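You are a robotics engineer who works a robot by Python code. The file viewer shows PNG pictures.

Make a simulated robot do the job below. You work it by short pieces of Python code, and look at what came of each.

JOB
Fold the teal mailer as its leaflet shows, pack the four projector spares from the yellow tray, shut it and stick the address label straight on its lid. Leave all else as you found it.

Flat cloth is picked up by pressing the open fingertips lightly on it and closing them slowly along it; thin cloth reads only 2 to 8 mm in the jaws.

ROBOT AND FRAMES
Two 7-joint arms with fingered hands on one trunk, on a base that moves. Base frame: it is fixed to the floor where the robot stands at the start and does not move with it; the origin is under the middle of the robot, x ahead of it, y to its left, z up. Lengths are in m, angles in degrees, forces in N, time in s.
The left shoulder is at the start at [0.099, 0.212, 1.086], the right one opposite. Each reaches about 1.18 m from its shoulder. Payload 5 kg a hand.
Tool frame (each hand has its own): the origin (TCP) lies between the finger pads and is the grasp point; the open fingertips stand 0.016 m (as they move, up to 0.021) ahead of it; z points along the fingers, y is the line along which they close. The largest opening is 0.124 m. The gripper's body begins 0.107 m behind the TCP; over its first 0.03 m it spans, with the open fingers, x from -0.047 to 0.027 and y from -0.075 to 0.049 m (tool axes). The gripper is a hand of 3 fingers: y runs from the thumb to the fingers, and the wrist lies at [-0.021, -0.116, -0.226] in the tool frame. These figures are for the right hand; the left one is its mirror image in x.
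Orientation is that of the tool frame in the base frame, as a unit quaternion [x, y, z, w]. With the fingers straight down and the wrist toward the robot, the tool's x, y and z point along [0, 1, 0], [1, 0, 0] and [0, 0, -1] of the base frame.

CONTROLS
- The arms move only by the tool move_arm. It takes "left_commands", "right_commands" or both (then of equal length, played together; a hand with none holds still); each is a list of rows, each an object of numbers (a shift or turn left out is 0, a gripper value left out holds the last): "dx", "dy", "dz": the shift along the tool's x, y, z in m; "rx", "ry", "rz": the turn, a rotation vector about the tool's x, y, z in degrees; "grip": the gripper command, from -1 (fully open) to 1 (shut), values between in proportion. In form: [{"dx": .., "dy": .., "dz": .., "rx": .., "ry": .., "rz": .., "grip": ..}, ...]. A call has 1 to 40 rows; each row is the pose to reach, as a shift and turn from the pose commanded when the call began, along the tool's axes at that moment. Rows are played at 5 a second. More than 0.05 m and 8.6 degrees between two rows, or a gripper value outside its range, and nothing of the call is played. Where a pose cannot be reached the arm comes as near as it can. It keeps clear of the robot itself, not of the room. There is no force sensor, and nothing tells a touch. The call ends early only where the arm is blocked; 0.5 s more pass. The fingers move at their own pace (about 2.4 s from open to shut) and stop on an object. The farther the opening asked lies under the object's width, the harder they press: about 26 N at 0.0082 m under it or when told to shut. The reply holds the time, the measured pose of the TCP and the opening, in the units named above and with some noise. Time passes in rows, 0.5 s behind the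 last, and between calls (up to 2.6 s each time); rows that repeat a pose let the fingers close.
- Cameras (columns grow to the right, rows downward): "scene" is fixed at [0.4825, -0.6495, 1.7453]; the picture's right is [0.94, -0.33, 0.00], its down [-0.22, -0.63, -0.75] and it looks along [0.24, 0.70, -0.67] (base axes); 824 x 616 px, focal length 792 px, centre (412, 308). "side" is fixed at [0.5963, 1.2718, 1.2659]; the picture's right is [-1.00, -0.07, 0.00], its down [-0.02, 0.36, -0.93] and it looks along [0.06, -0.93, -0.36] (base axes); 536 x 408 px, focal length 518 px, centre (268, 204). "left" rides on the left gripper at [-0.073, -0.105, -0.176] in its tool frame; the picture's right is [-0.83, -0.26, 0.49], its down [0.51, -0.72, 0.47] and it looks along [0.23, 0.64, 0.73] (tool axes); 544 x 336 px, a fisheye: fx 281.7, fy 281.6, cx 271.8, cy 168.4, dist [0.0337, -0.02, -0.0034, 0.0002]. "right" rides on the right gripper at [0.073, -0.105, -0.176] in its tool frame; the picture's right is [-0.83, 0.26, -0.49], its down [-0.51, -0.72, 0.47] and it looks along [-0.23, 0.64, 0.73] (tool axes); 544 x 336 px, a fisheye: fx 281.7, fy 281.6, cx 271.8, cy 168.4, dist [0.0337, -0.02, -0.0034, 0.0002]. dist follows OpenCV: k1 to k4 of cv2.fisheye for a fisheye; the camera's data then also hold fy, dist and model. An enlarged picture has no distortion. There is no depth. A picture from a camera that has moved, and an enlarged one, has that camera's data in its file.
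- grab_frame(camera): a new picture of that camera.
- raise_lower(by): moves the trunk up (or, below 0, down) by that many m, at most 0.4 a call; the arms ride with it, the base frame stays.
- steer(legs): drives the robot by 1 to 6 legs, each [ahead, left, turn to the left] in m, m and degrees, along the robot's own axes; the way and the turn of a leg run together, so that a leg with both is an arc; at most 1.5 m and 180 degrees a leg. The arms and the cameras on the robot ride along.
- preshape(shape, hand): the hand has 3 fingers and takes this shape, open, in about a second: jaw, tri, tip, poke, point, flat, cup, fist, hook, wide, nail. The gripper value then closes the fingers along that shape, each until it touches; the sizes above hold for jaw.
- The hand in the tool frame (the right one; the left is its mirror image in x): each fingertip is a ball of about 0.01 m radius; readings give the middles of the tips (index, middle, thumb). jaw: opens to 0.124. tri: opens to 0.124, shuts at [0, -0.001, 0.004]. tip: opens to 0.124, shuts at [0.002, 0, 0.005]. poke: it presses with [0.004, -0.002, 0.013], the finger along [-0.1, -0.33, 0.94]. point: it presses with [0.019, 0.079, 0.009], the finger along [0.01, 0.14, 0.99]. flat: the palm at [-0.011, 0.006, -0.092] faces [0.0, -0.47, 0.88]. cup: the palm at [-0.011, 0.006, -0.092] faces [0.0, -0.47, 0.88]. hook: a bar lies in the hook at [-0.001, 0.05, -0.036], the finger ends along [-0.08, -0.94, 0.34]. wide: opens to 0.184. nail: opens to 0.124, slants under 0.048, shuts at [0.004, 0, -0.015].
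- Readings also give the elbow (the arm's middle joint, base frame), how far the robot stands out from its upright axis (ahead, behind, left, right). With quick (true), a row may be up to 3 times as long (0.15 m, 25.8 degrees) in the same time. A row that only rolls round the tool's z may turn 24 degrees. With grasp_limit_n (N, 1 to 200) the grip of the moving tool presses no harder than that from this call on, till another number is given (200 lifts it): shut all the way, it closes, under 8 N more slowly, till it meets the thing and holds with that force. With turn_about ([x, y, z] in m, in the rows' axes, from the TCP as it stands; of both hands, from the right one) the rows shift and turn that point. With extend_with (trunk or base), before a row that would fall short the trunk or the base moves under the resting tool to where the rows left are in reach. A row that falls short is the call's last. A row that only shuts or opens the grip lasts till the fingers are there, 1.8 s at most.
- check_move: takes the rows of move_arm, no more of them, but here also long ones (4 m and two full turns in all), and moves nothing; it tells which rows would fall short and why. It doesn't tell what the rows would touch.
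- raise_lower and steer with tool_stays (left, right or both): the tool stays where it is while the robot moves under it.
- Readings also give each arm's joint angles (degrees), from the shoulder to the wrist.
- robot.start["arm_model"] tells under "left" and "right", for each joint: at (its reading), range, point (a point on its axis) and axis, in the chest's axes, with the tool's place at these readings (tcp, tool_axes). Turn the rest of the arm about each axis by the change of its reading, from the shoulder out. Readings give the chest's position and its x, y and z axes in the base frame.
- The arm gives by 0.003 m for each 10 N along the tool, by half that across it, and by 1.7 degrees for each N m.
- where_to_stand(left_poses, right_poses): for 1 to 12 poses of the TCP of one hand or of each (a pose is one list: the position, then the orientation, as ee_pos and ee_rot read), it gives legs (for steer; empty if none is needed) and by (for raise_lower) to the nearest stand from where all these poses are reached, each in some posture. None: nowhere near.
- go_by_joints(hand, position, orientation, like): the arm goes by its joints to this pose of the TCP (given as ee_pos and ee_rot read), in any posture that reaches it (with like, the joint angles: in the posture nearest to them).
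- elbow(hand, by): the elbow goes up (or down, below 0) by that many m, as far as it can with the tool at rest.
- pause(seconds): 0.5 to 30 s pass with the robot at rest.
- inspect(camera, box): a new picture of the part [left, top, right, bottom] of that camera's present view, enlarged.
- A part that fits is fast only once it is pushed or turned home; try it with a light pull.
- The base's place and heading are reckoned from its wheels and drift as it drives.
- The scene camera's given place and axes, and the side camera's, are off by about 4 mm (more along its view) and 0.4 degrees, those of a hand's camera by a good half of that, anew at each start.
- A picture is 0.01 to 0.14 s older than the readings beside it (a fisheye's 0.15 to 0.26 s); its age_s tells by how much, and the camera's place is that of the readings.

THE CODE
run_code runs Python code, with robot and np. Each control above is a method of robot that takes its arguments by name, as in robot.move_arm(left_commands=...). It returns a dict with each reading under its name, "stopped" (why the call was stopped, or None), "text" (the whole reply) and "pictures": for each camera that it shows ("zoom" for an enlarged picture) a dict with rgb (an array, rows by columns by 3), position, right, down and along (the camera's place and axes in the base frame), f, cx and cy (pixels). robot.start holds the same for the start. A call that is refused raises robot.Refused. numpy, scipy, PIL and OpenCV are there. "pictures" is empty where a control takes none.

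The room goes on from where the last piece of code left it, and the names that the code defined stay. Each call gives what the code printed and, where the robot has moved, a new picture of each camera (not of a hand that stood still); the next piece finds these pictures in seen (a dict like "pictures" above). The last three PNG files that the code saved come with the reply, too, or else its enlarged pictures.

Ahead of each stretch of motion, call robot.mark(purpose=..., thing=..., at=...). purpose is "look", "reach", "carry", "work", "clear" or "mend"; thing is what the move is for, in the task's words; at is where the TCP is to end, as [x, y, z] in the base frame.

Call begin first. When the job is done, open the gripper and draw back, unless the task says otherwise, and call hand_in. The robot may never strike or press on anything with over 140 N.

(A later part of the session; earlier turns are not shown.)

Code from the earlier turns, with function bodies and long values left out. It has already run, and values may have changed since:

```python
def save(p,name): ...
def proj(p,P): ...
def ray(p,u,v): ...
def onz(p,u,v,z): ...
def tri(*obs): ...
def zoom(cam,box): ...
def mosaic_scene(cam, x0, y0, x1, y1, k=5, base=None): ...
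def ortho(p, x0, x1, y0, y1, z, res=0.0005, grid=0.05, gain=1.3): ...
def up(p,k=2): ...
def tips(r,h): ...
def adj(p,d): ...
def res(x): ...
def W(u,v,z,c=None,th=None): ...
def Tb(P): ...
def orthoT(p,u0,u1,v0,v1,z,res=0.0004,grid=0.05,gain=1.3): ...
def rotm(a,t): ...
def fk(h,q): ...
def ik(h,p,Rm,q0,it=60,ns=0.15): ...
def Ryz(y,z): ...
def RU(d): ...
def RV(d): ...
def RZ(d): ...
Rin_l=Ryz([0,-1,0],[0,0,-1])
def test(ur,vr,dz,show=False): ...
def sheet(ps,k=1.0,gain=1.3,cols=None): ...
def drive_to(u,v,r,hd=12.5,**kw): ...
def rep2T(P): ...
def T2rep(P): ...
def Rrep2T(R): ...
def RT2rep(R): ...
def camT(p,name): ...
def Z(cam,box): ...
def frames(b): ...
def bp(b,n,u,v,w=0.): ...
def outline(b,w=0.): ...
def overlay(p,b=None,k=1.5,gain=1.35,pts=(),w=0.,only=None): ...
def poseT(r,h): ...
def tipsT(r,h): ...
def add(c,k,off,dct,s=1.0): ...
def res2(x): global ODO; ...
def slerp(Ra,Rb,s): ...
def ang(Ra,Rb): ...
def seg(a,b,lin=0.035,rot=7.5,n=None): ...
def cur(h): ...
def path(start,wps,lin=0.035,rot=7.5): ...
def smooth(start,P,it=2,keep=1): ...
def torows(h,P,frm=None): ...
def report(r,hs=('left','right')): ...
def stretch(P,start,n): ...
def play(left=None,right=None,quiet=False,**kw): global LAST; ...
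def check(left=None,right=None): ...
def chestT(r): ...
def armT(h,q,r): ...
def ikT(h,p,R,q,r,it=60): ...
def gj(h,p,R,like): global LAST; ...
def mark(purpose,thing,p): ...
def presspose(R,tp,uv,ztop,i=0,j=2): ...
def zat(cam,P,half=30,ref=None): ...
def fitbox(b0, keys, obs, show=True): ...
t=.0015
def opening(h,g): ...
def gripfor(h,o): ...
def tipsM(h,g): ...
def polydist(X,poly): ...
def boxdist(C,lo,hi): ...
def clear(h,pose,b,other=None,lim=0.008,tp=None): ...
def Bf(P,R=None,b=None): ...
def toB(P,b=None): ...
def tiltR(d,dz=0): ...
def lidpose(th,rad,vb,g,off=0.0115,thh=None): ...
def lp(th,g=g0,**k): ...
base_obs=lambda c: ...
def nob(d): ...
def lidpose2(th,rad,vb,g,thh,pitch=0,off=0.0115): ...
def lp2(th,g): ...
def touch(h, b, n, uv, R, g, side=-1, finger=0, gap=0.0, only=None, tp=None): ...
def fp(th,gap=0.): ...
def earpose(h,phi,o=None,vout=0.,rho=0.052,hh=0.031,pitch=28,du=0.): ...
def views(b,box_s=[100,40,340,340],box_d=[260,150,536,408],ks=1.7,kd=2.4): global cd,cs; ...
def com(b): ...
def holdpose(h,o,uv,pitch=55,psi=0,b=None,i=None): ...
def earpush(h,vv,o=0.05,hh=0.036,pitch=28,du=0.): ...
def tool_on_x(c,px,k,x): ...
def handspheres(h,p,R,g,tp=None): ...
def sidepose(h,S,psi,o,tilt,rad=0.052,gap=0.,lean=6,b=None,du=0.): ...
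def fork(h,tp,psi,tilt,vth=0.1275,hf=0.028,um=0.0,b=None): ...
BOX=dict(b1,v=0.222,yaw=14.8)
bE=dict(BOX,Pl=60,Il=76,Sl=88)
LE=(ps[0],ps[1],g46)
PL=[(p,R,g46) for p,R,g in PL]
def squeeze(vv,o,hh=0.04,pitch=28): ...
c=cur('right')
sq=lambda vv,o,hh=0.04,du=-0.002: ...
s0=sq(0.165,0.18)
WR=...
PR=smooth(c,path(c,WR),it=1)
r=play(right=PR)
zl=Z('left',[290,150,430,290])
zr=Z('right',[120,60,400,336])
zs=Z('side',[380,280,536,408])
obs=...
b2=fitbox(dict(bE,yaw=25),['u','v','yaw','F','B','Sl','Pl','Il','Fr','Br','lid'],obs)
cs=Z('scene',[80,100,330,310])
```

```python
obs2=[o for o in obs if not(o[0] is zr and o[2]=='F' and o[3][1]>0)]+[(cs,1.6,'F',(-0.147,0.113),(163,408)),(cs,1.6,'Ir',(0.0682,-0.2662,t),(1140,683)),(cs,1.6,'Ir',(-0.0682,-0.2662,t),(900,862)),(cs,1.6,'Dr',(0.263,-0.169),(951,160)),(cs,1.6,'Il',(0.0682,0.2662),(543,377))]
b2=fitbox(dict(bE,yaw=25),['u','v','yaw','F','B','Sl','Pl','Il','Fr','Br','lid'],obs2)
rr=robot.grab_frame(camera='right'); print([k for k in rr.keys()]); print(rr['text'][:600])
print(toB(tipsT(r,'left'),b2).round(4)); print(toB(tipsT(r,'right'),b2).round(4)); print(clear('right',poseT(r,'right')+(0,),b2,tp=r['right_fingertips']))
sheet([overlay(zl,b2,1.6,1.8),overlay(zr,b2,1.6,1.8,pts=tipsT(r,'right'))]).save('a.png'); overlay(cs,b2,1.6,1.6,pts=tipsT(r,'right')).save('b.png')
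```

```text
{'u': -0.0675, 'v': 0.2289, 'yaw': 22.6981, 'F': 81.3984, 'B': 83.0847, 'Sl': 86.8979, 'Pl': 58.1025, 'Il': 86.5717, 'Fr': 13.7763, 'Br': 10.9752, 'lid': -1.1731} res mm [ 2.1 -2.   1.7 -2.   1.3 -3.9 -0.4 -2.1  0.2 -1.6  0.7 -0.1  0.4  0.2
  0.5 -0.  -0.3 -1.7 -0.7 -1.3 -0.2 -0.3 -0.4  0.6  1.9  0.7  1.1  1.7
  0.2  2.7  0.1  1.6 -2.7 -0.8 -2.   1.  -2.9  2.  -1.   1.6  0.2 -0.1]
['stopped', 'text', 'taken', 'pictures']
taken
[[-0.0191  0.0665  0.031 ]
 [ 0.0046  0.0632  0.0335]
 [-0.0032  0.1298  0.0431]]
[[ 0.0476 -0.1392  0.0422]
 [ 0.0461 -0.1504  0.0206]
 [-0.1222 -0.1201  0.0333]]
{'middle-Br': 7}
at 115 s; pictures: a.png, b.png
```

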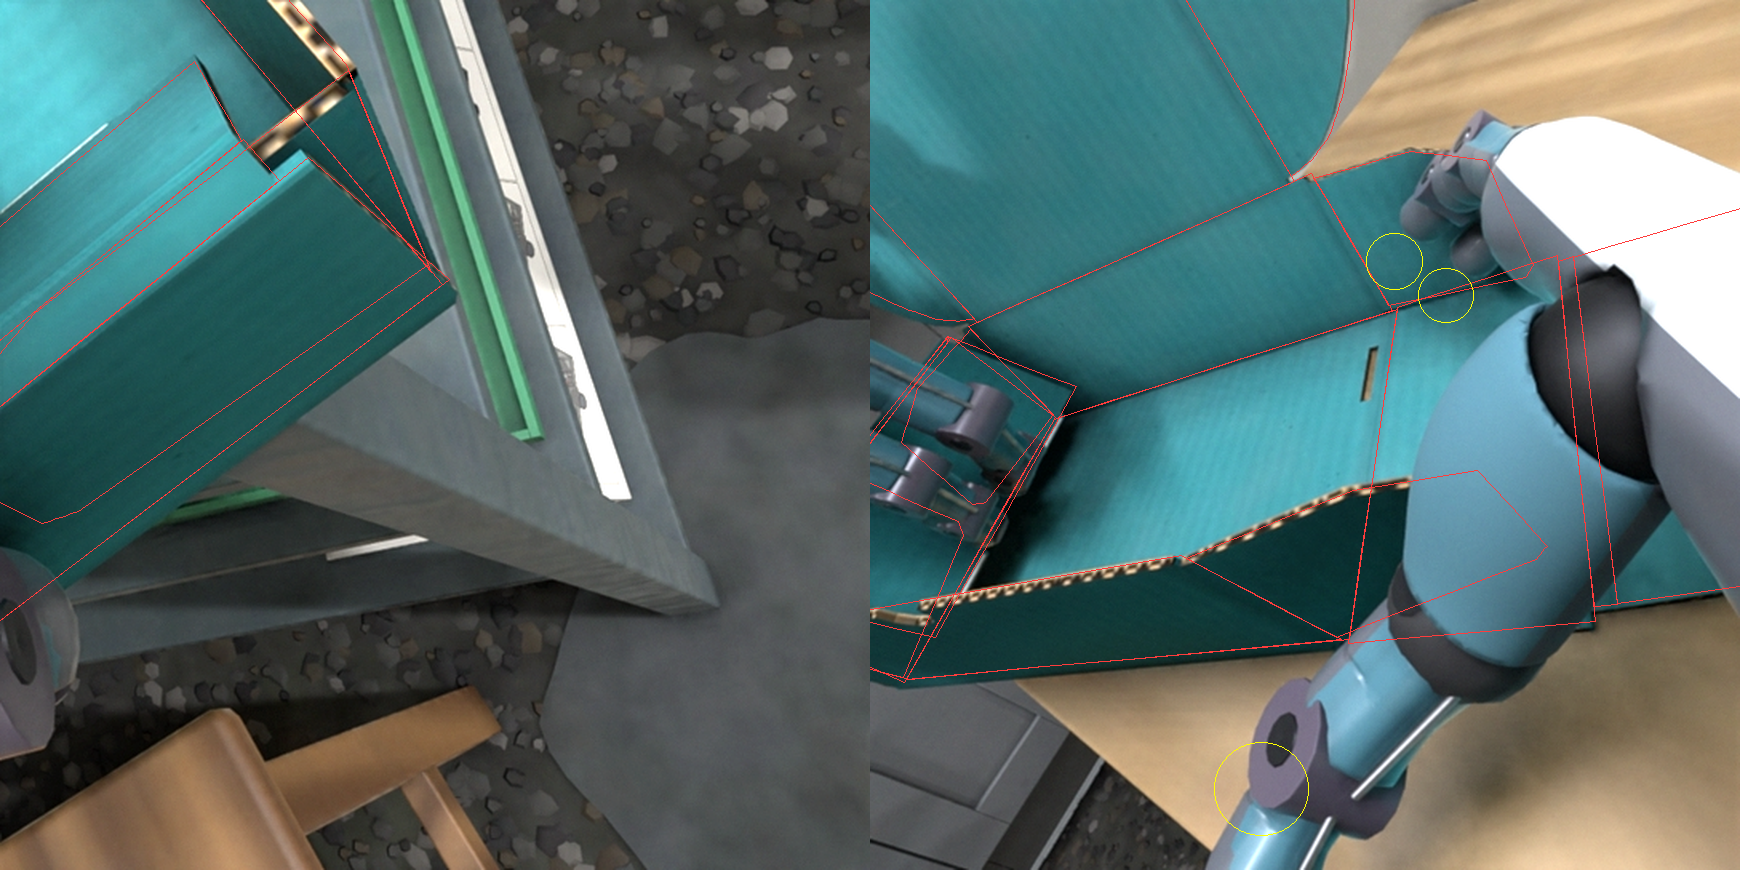

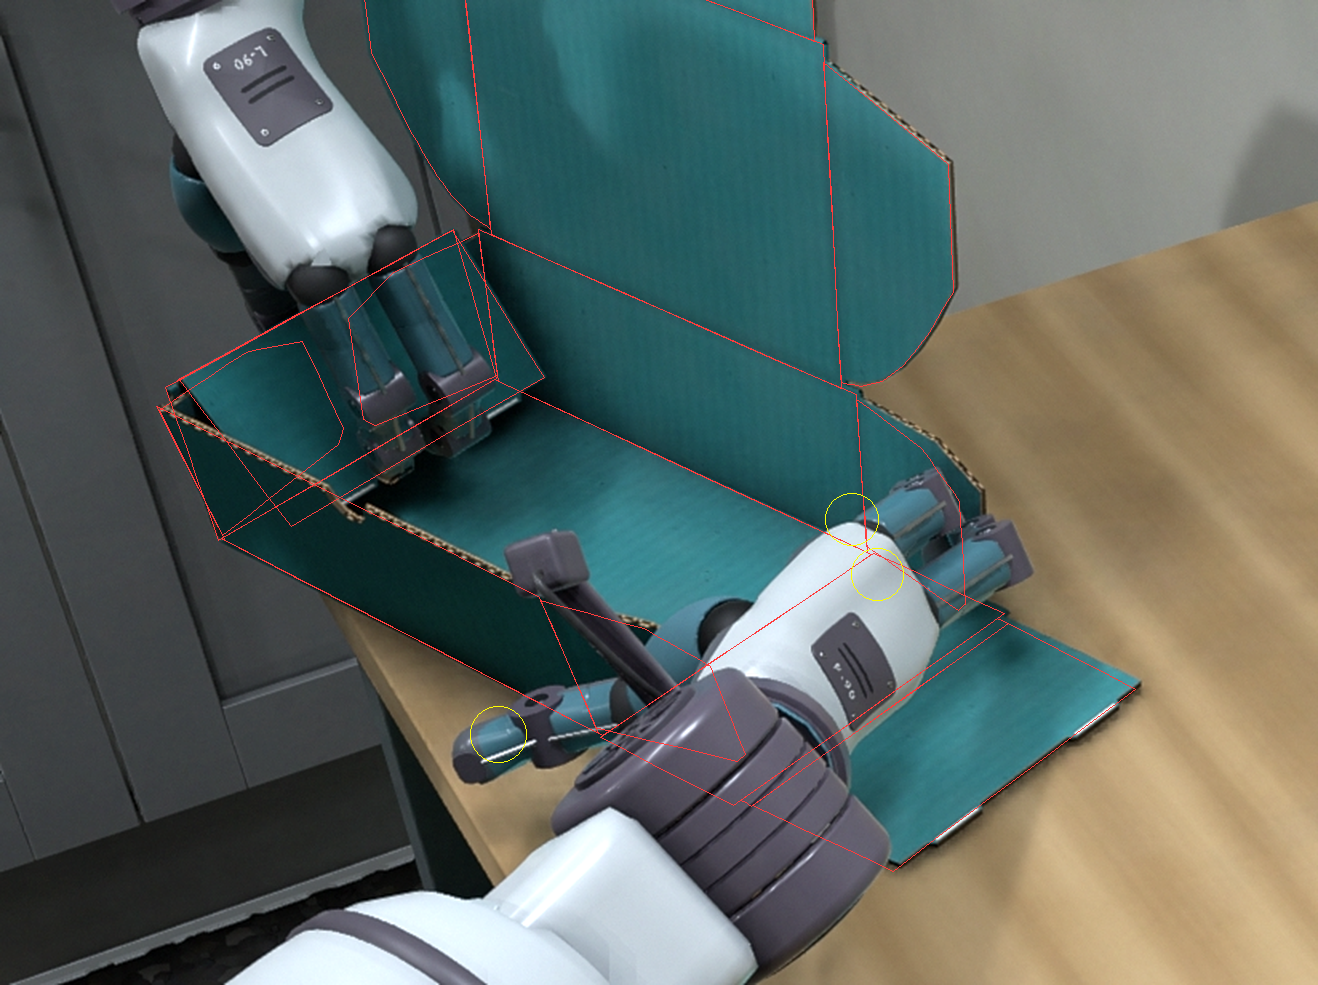

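```python
vb_old=RZ(BOX['yaw'])[:,1]
BOX=dict(b2,Br=15,Fr=15); bE=BOX
c=cur('right'); s1=sq(0.203,0.184,0.042,0.0)
WR=[(c[0]-vb_old*0.05+[0,0,0.002],slerp(c[1],s1[1],0.3),-1.0,0.025),s1+(0.02,),sq(0.19,0.184,0.042,0.0)+(0.02,)]
PR=path(c,WR)
for ps in PR: print(toB(ps[0]).round(3),clear('right',ps,BOX,cur('left'),lim=0.01))
mark('mend','front and back walls of the teal mailer',PR[-1][0]); r=play(right=PR); print(r['right_fingertips'],toB(tipsT(r,'right')).round(4))
zr=Z('right',[100,60,400,336]); cs=Z('scene',[80,100,330,310])
overlay(zr,BOX,2,1.8,pts=tipsT(r,'right')).save('a.png'); overlay(cs,BOX,1.4,1.6,pts=tipsT(r,'right')).save('b.png')
```

```text
[-0.036 -0.147  0.032] {'indextip-Br': -10, 'middletip-Br': -8, 'index-Br': -5, 'indexnail-Br': 7, 'middle-Br': 7, 'middlenail-Br': 9}
[-0.038 -0.163  0.033] {'indextip-Br': -5, 'middletip-Br': 6, 'indexnail-Br': 9, 'index-Br': 9}
[-0.041 -0.18   0.033] {}
[-0.027 -0.183  0.033] {}
[-0.014 -0.185  0.033] {}
[ 0.    -0.188  0.033] {}
[ 0.    -0.175  0.033] {}
left at [-0.1119  0.3148  0.8924] err mm [0.5 1.3 0.4] deg [-0.1 -0.2 -0.1] w 0.0457 q [52, 39, -33, 111, 63, -84, -34]
right at [-0.0009  0.0661  0.8856] err mm [-1.  -1.2  0.8] deg [-0.2 -0.1 -0.1] w 0.184 q [50, 30, -26, 80, 98, -60, 4]
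t 117.5 chest [-0.708  0.148  1.312]
[[0.0089, 0.1011, -0.0206], [-0.0146, 0.1016, -0.0193], [0.0002, -0.1031, -0.0204]] [[ 0.0997 -0.19    0.0517]
 [ 0.1002 -0.1999  0.0304]
 [-0.1045 -0.1936  0.0439]]
at 118 s; pictures: scene, right, side, a.png, b.png
```

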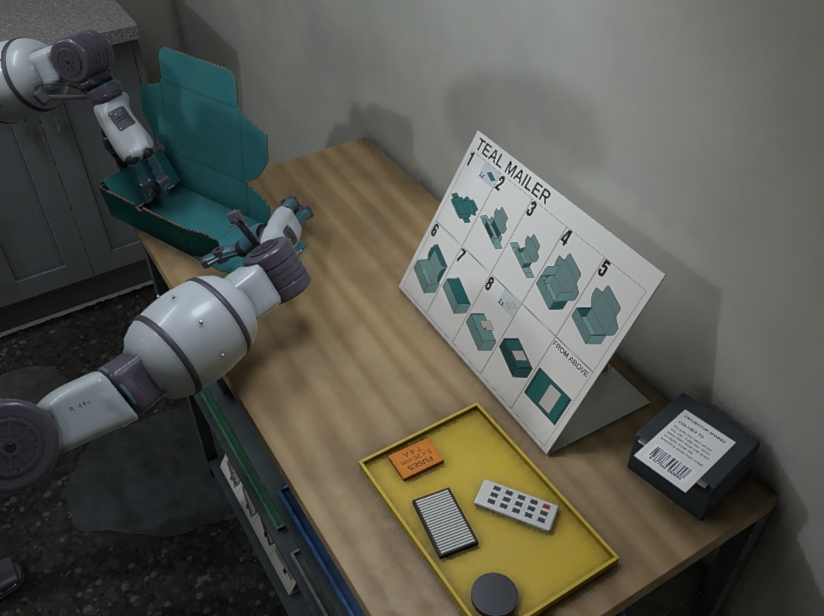

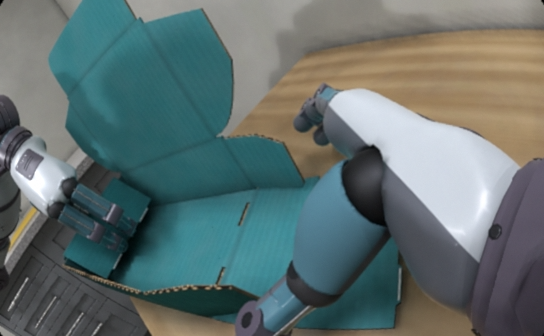

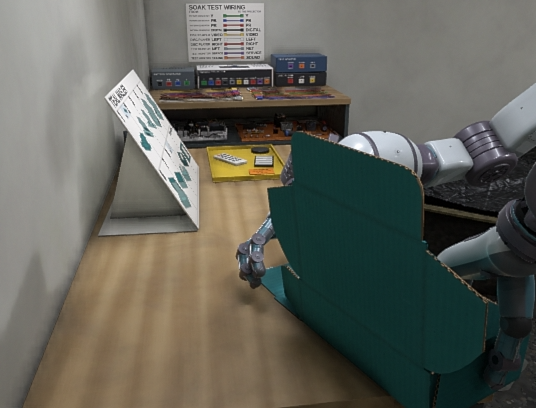

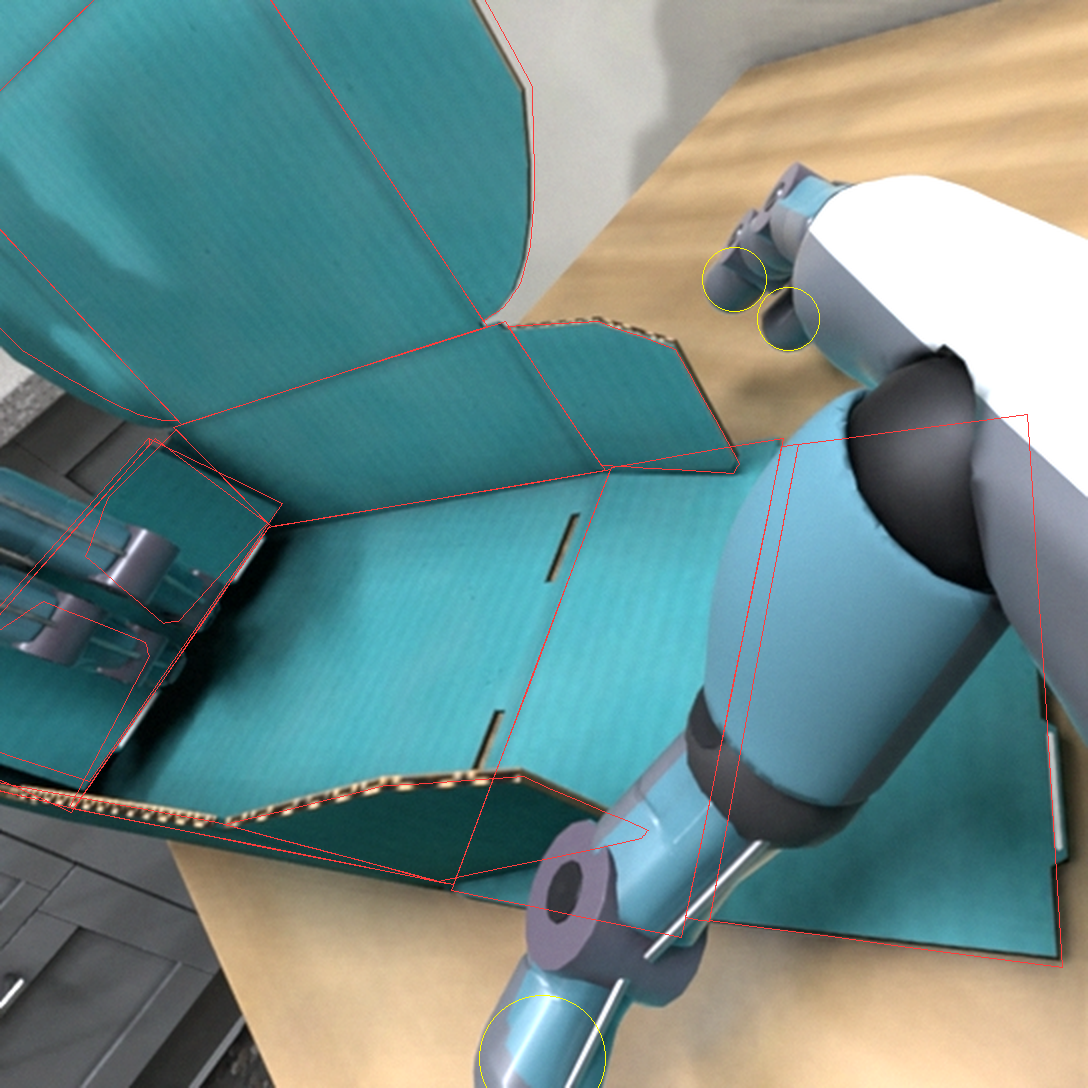

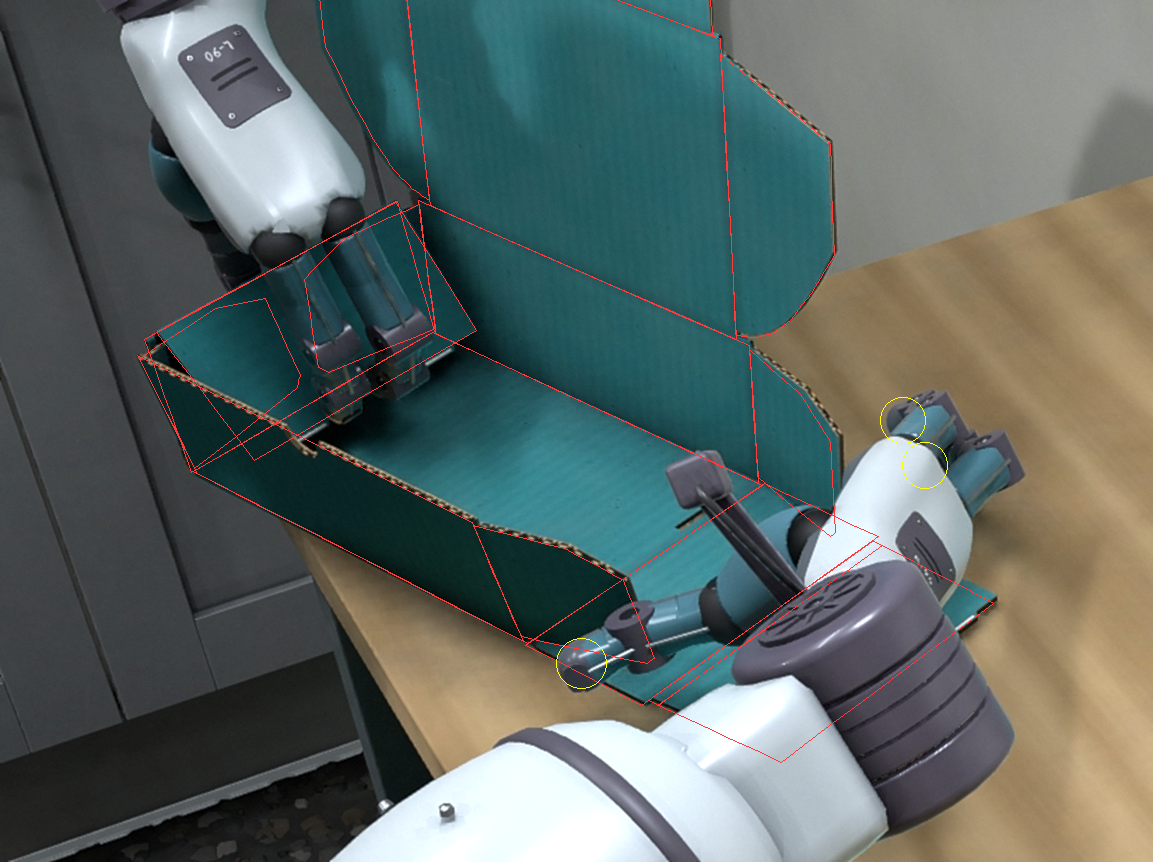

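```python
PQ=[sq(vv,o,0.042,du) for vv,o,du in[(0.172,0.184,-0.002),(0.154,0.178,-0.003),(0.138,0.171,-0.003),(0.126,0.164,-0.003),(0.117,0.157,-0.002),(0.111,0.150,-0.001),(0.108,0.145,0),(0.107,0.145,0),(0.107,0.145,0)]]
mark('work','front and back walls of the teal mailer',PQ[-1][0]); r=play(right=PQ); print(r['right_fingertips'],toB(tipsT(r,'right')).round(4))
zl=Z('left',[270,120,400,250]); zr=Z('right',[60,100,360,336]); zs=Z('side',[380,280,536,408])
bq=dict(BOX,F=90,B=90)
sheet([overlay(zl,bq,1.6,1.8),overlay(zr,bq,1.6,1.8)]).save('a.png'); overlay(zs,bq,1.6,2.0).save('b.png')
```

```text
left at [-0.112   0.315   0.8926] err mm [0.4 1.5 0.6] deg [-0.1 -0.2 -0.1] w 0.0456 q [52, 39, -33, 111, 63, -84, -34]
right at [-0.0264  0.1299  0.8931] err mm [ 0.2 -1.2  0.9] deg [-0.1 -0.1  0. ] w 0.1638 q [48, 29, -30, 87, 93, -56, 10]
t 119.8 chest [-0.709  0.148  1.312]
[[0.0084, 0.0857, -0.006], [-0.0142, 0.0824, -0.0034], [-0.0006, -0.096, -0.0135]] [[ 0.0854 -0.1085  0.0519]
 [ 0.0822 -0.1169  0.0307]
 [-0.0962 -0.1195  0.0474]]
at 120 s; pictures: scene, right, side, a.png, b.png
```

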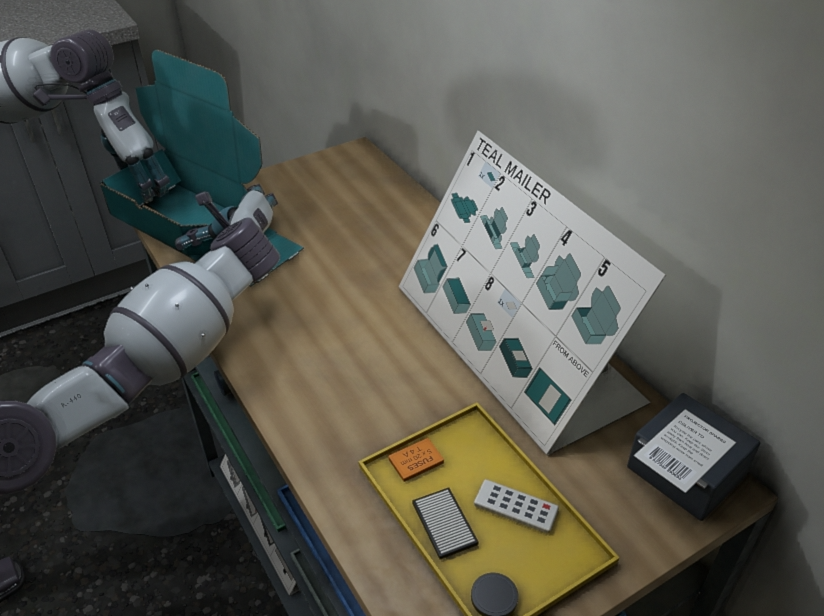

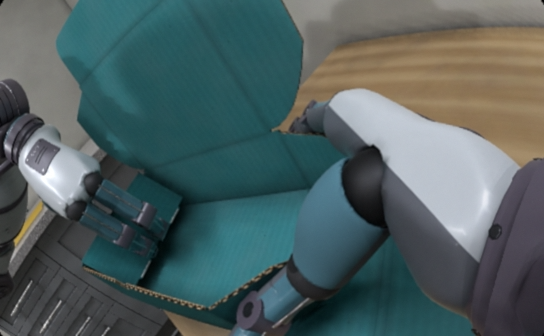

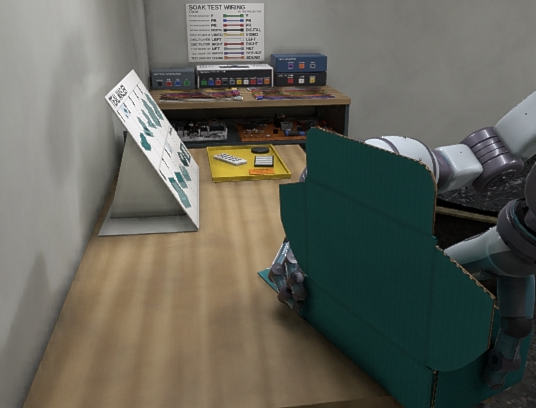

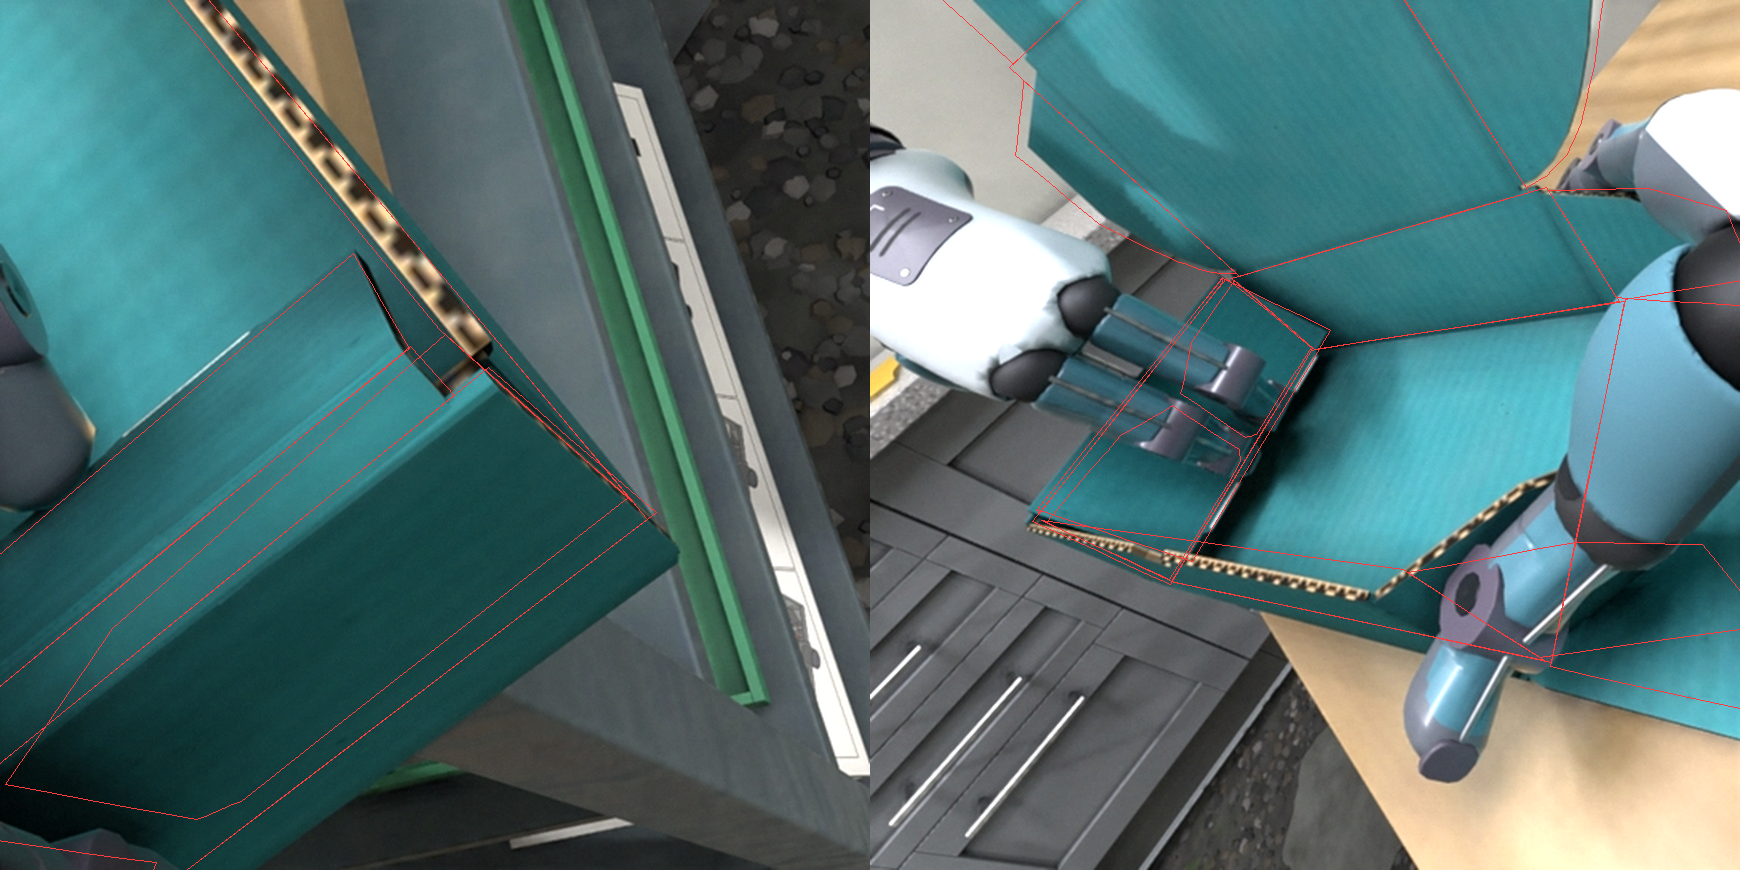

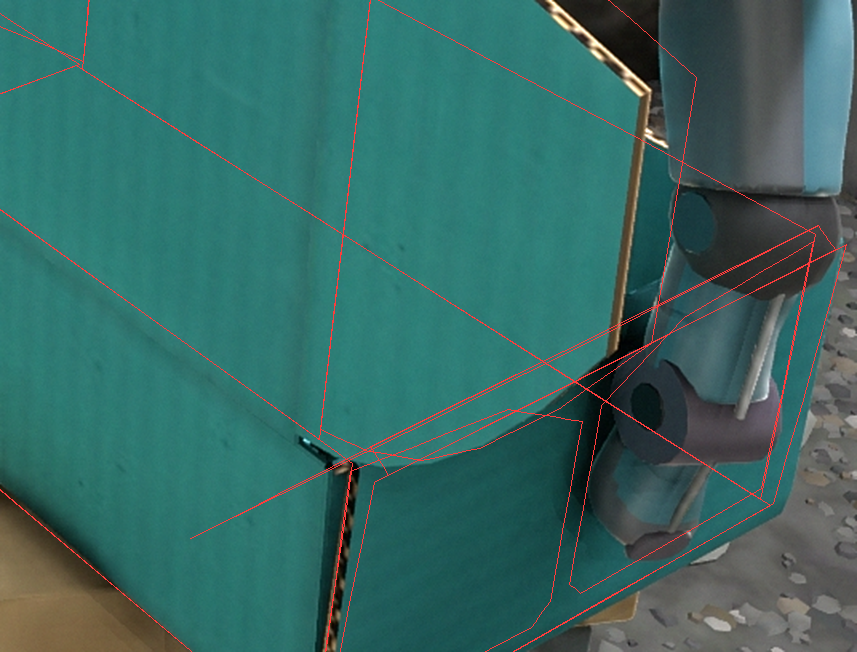

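```python
obs=[(zl,1.6,'Sl',(-0.0755,0.189),(485,372)),(zl,1.6,'Sl',(-0.0755,0.1155,-t),(680,556)),(zl,1.6,'F',(-0.147,0.113),(483,350)),(zl,1.6,'Il',(-0.0713,0.195),(403,352)),(zl,1.6,'Il',(-0.0682,0.2662),(356,256)),
(zr,1.6,'F',(-0.147,-0.113),(503,597)),(zr,1.6,'F',(-0.147,0.113),(160,527)),(zr,1.6,'lid',(0.1495,-0.1045),(654,187)),(zr,1.6,'Dl',(0.263,0.169),(160,147)),
(zs,1.6,'B',(0.147,0.113),(330,466)),(zs,1.6,'lid',(0.147,0.1045),(300,438)),(zs,1.6,'Dl',(0.263,0.169),(645,93)),(zs,1.6,'Sl',(-0.0755,0.1155,-t),(782,515))]
BOX=fitbox(bq,['u','v','yaw','F','B','Sl','Pl','Il','lid'],obs)
print(toB(tipsT(r,'left')).round(4), toB(cur('left')[0]).round(4))
c=cur('left'); Rf=RZ(BOX['yaw'])@RV(-6)@RU(4)@Rin_l
LP=(Bf([0.003,0.1125,0.036]),Rf,1.0)
PL=[(c[0]+(LP[0]-c[0])*s_,slerp(c[1],Rf,s_),1.0) for s_ in(0.25,0.5,0.75,0.92,1,1,1)]
print(clear('left',LP,dict(BOX,Sl=90,Pl=90,Il=90),cur('right'),tp=tipsM('left',gripfor('left',0.009))))
mark('work','left inner flap of the teal mailer',LP[0]); r=play(left=PL,grasp_limit_n=25); print(r['left_fingertips'],toB(tipsT(r,'left')).round(4))
zl=Z('left',[240,110,400,270]); zr=Z('right',[60,150,210,320])
bq=dict(BOX,Sl=90,Pl=90,Il=90)
sheet([overlay(zl,None,1.6,1.8),overlay(zr,None,1.6,2.2)]).save('a.png')
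```

```text
{'u': -0.0698, 'v': 0.2296, 'yaw': 21.2273, 'F': 87.0768, 'B': 87.2381, 'Sl': 89.396, 'Pl': 70.4752, 'Il': 72.1124, 'lid': -0.3361} res mm [-0.6  0.4 -0.8 -1.  -0.  -1.2 -0.1  0.2  0.1 -0.1  1.3  1.8  1.8 -0.7
  0.9  0.6  0.  -1.7  0.7  0.8  0.2  1.5  1.4 -0.1  1.7  0.5]
[[-0.0184  0.065   0.0305]
 [ 0.0051  0.0629  0.035 ]
 [-0.0045  0.129   0.0411]] [-0.0093  0.0936  0.0405]
{'indextip-Fl': 3, 'thumbtip-Fl': 4, 'thumbtip-Bl': 0, 'middletip-Bl': 4, 'indextip-Bl': 7, 'thumbtip-Sl': -1, 'indextip-Sl': 5, 'middletip-Sl': 5, 'indextip-Il': -1, 'middletip-Il': -1, 'index-Il': 5, 'thumbtip-Il': 5}
left at [-0.1081  0.334   0.8901] err mm [-0.3 -1.5  2.6] deg [-0.4 -0.2 -0.2] w 0.0155 q [48, 41, -29, 112, 64, -79, -31]
right at [-0.0271  0.1301  0.8924] err mm [-0.5 -1.   0.2] deg [-0.2 -0.  -0.1] w 0.1606 q [48, 29, -30, 87, 93, -56, 10]
t 121.8 chest [-0.709  0.147  1.312]
[[-0.0082, 0.0139, 0.003], [0.0145, 0.0154, 0.0042], [-0.0004, -0.0097, 0.0014]] [[-0.0056  0.0975  0.0339]
 [ 0.0171  0.096   0.035 ]
 [ 0.0019  0.1209  0.0378]]
at 122 s; pictures: scene, left, side, a.png
```

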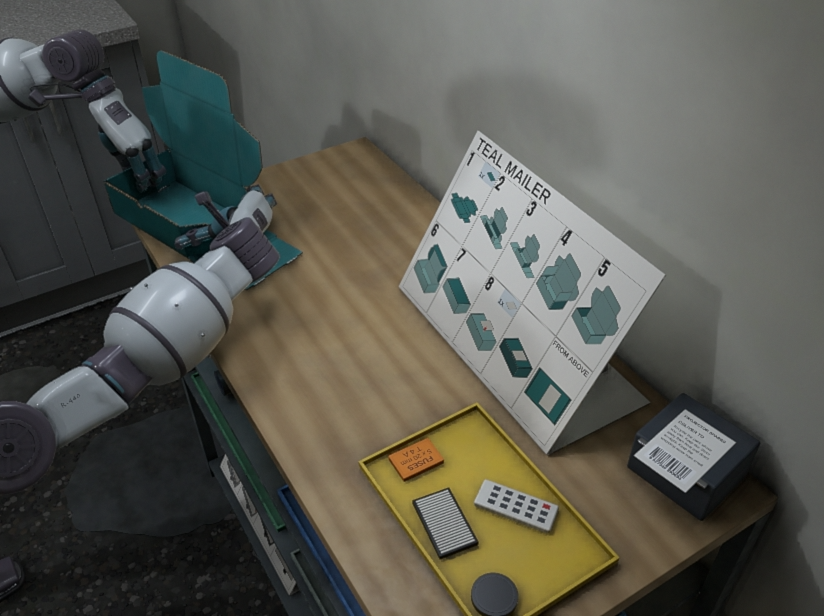

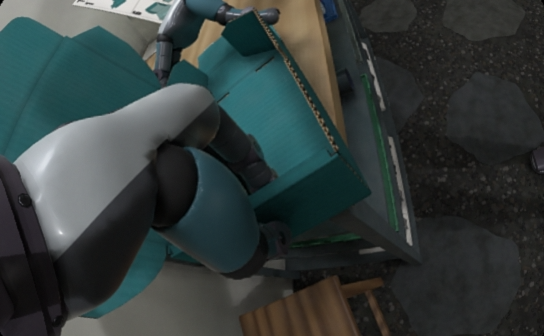

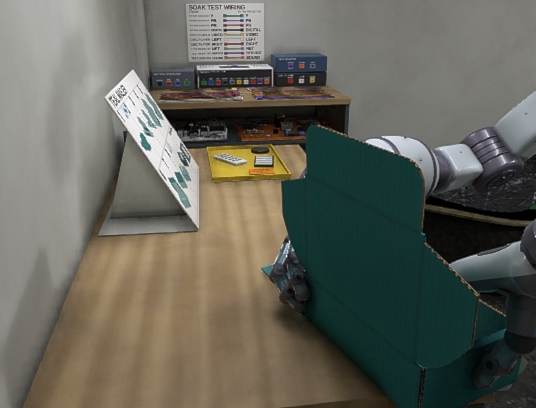

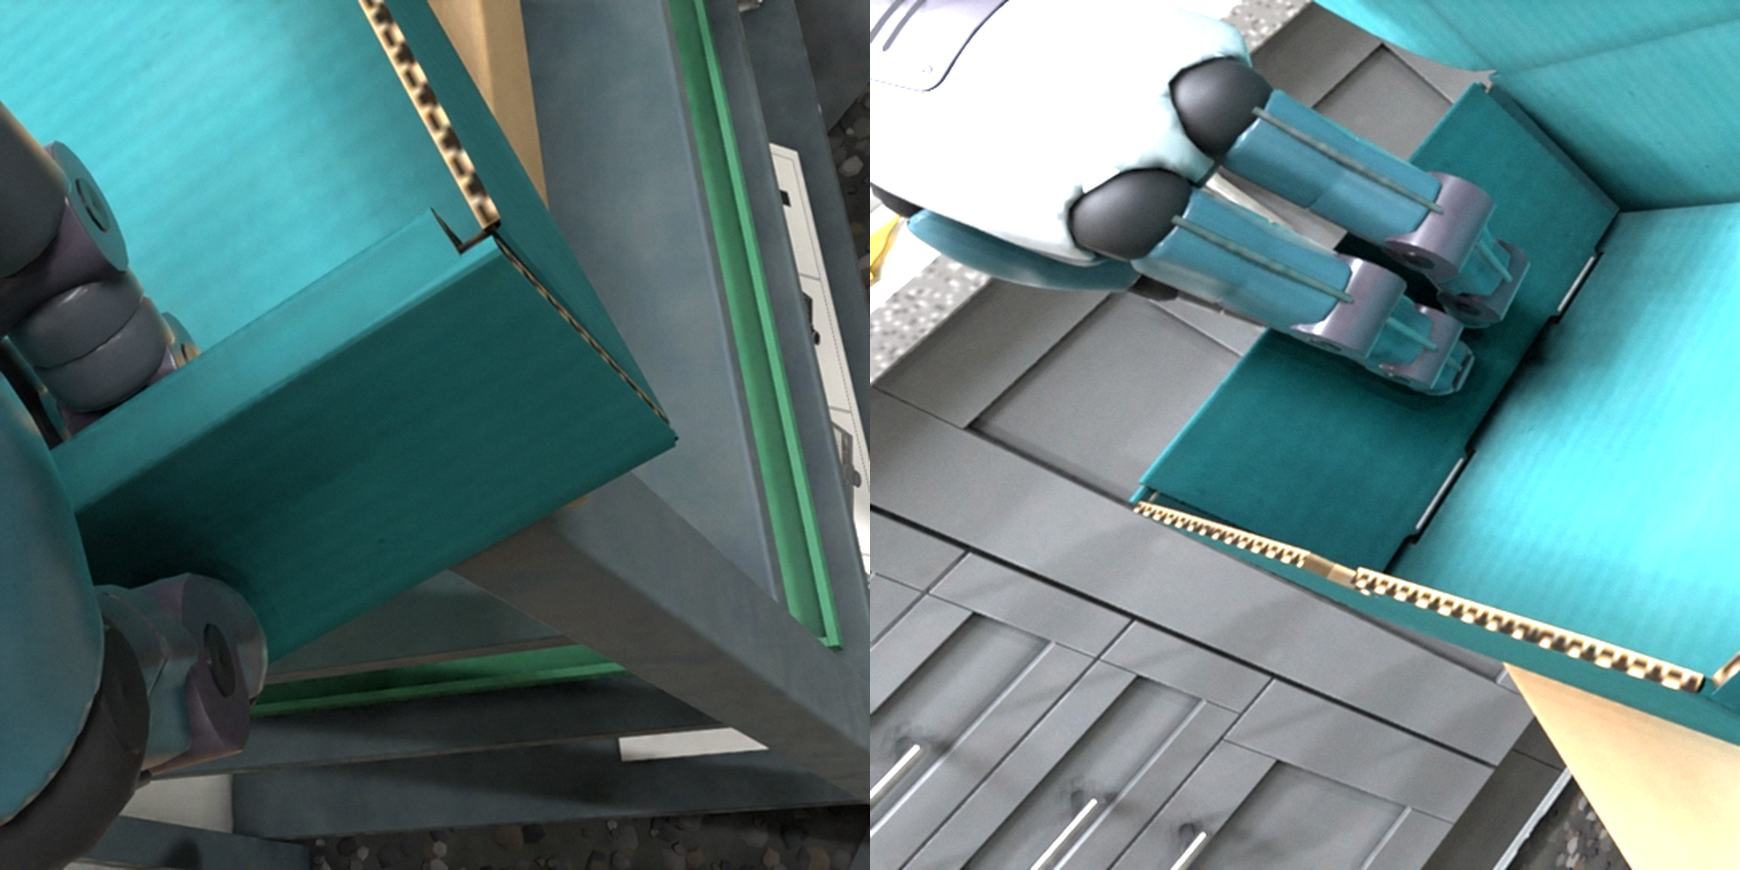

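```python
z1=zat('right',Bf([0.04,0.105,0.003]),14); z2=zat('right',Bf([-0.04,0.105,0.003]),14)
sheet([overlay(z1,None,1.5,2.2),overlay(z2,None,1.5,2.2)]).save('a.png')
cs=Z('scene',[95,150,215,240]); overlay(cs,None,1.4,2.2).save('b.png')
print(r['text'][:700])
```

```text
t: 121.8
left_ee_pos: [0.4025, 0.7937, 0.8901]
left_ee_rot: [0.954, 0.293, 0.041, -0.045]
left_width: 0.0155
left_shape: wide
left_fingertips: [[-0.0082, 0.0139, 0.003], [0.0145, 0.0154, 0.0042], [-0.0004, -0.0097, 0.0014]]
left_joint angles: [47.9, 40.9, -29.4, 111.5, 63.5, -79.0, -31.3]
left_elbow: [-0.0468, 1.0331, 0.9879]
right_ee_pos: [0.5269, 0.6129, 0.8924]
right_ee_rot: [0.393, 0.763, 0.235, -0.457]
right_width: 0.1606
right_shape: wide
right_fingertips: [[0.0078, 0.0826, -0.0039], [-0.0145, 0.0805, -0.0017], [0.0003, -0.0935, -0.0106]]
right_joint angles: [48.2, 28.9, -29.7, 87.0, 93.0, -55.8, 10.5]
right_elbow: [0.1918, 0.125, 0.9406]
left joints allow a turn about the tool's z of:
at 122 s; pictures: a.png, b.png
```

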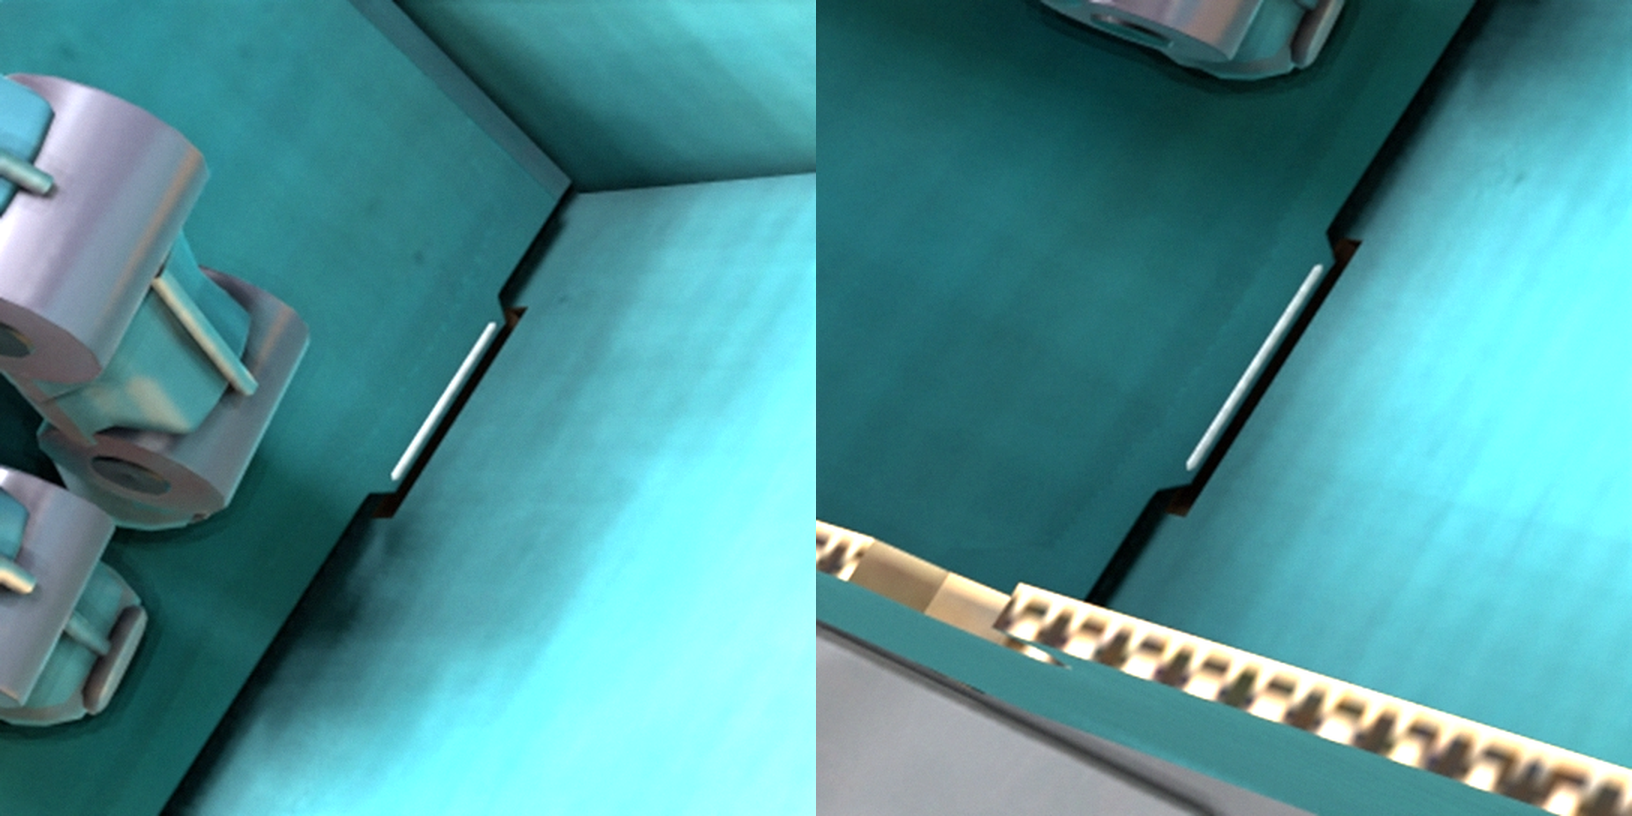

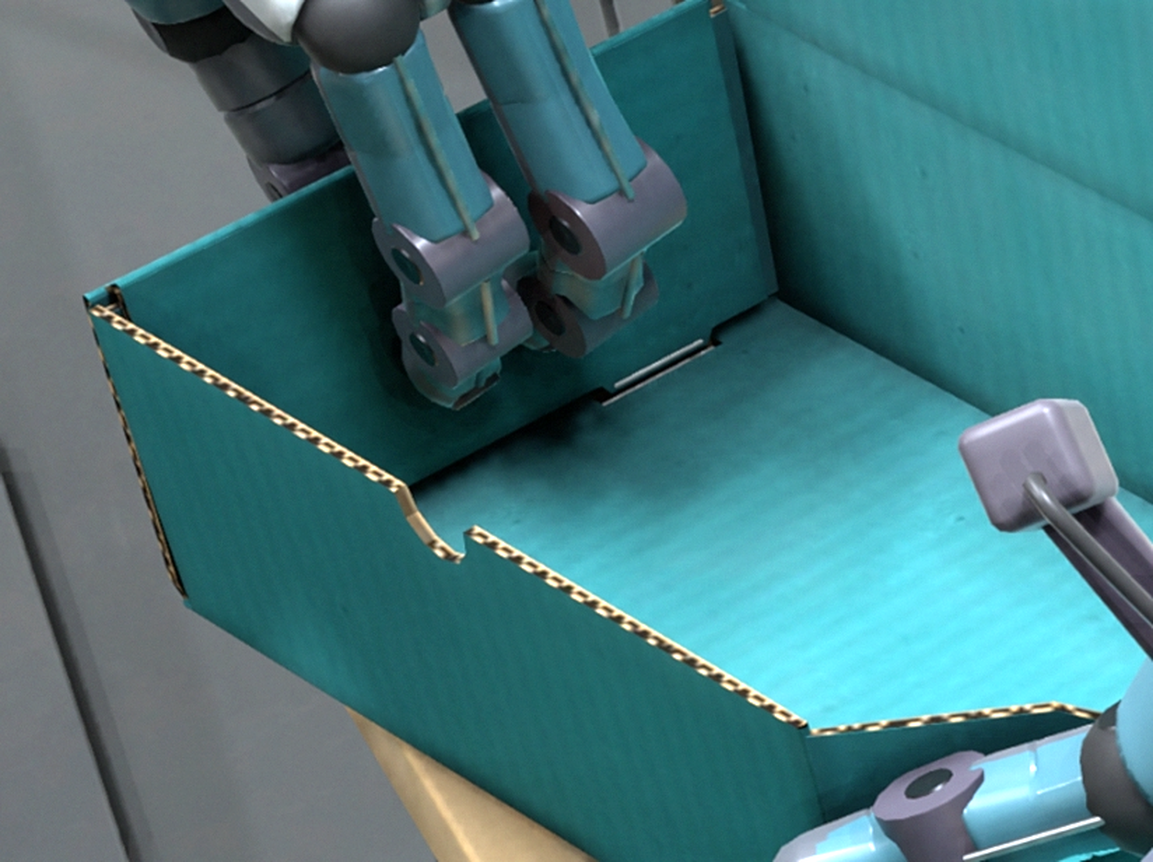

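```python
l5=Z('scene',[560,275,640,355]); l6=Z('scene',[400,235,470,305])
sheet([overlay(l5,None,1.0,1.6),overlay(l6,None,1.0,1.6)]).save('a.png')
z3=zat('left',Bf([-0.072,0.1125,0.073]),12); z4=zat('right',Bf([-0.072,0.1125,0.073]),12)
sheet([overlay(z3,None,1.5,2.2),overlay(z4,None,1.5,2.2)]).save('b.png')
```

```text
at 122 s; pictures: a.png, b.png
```

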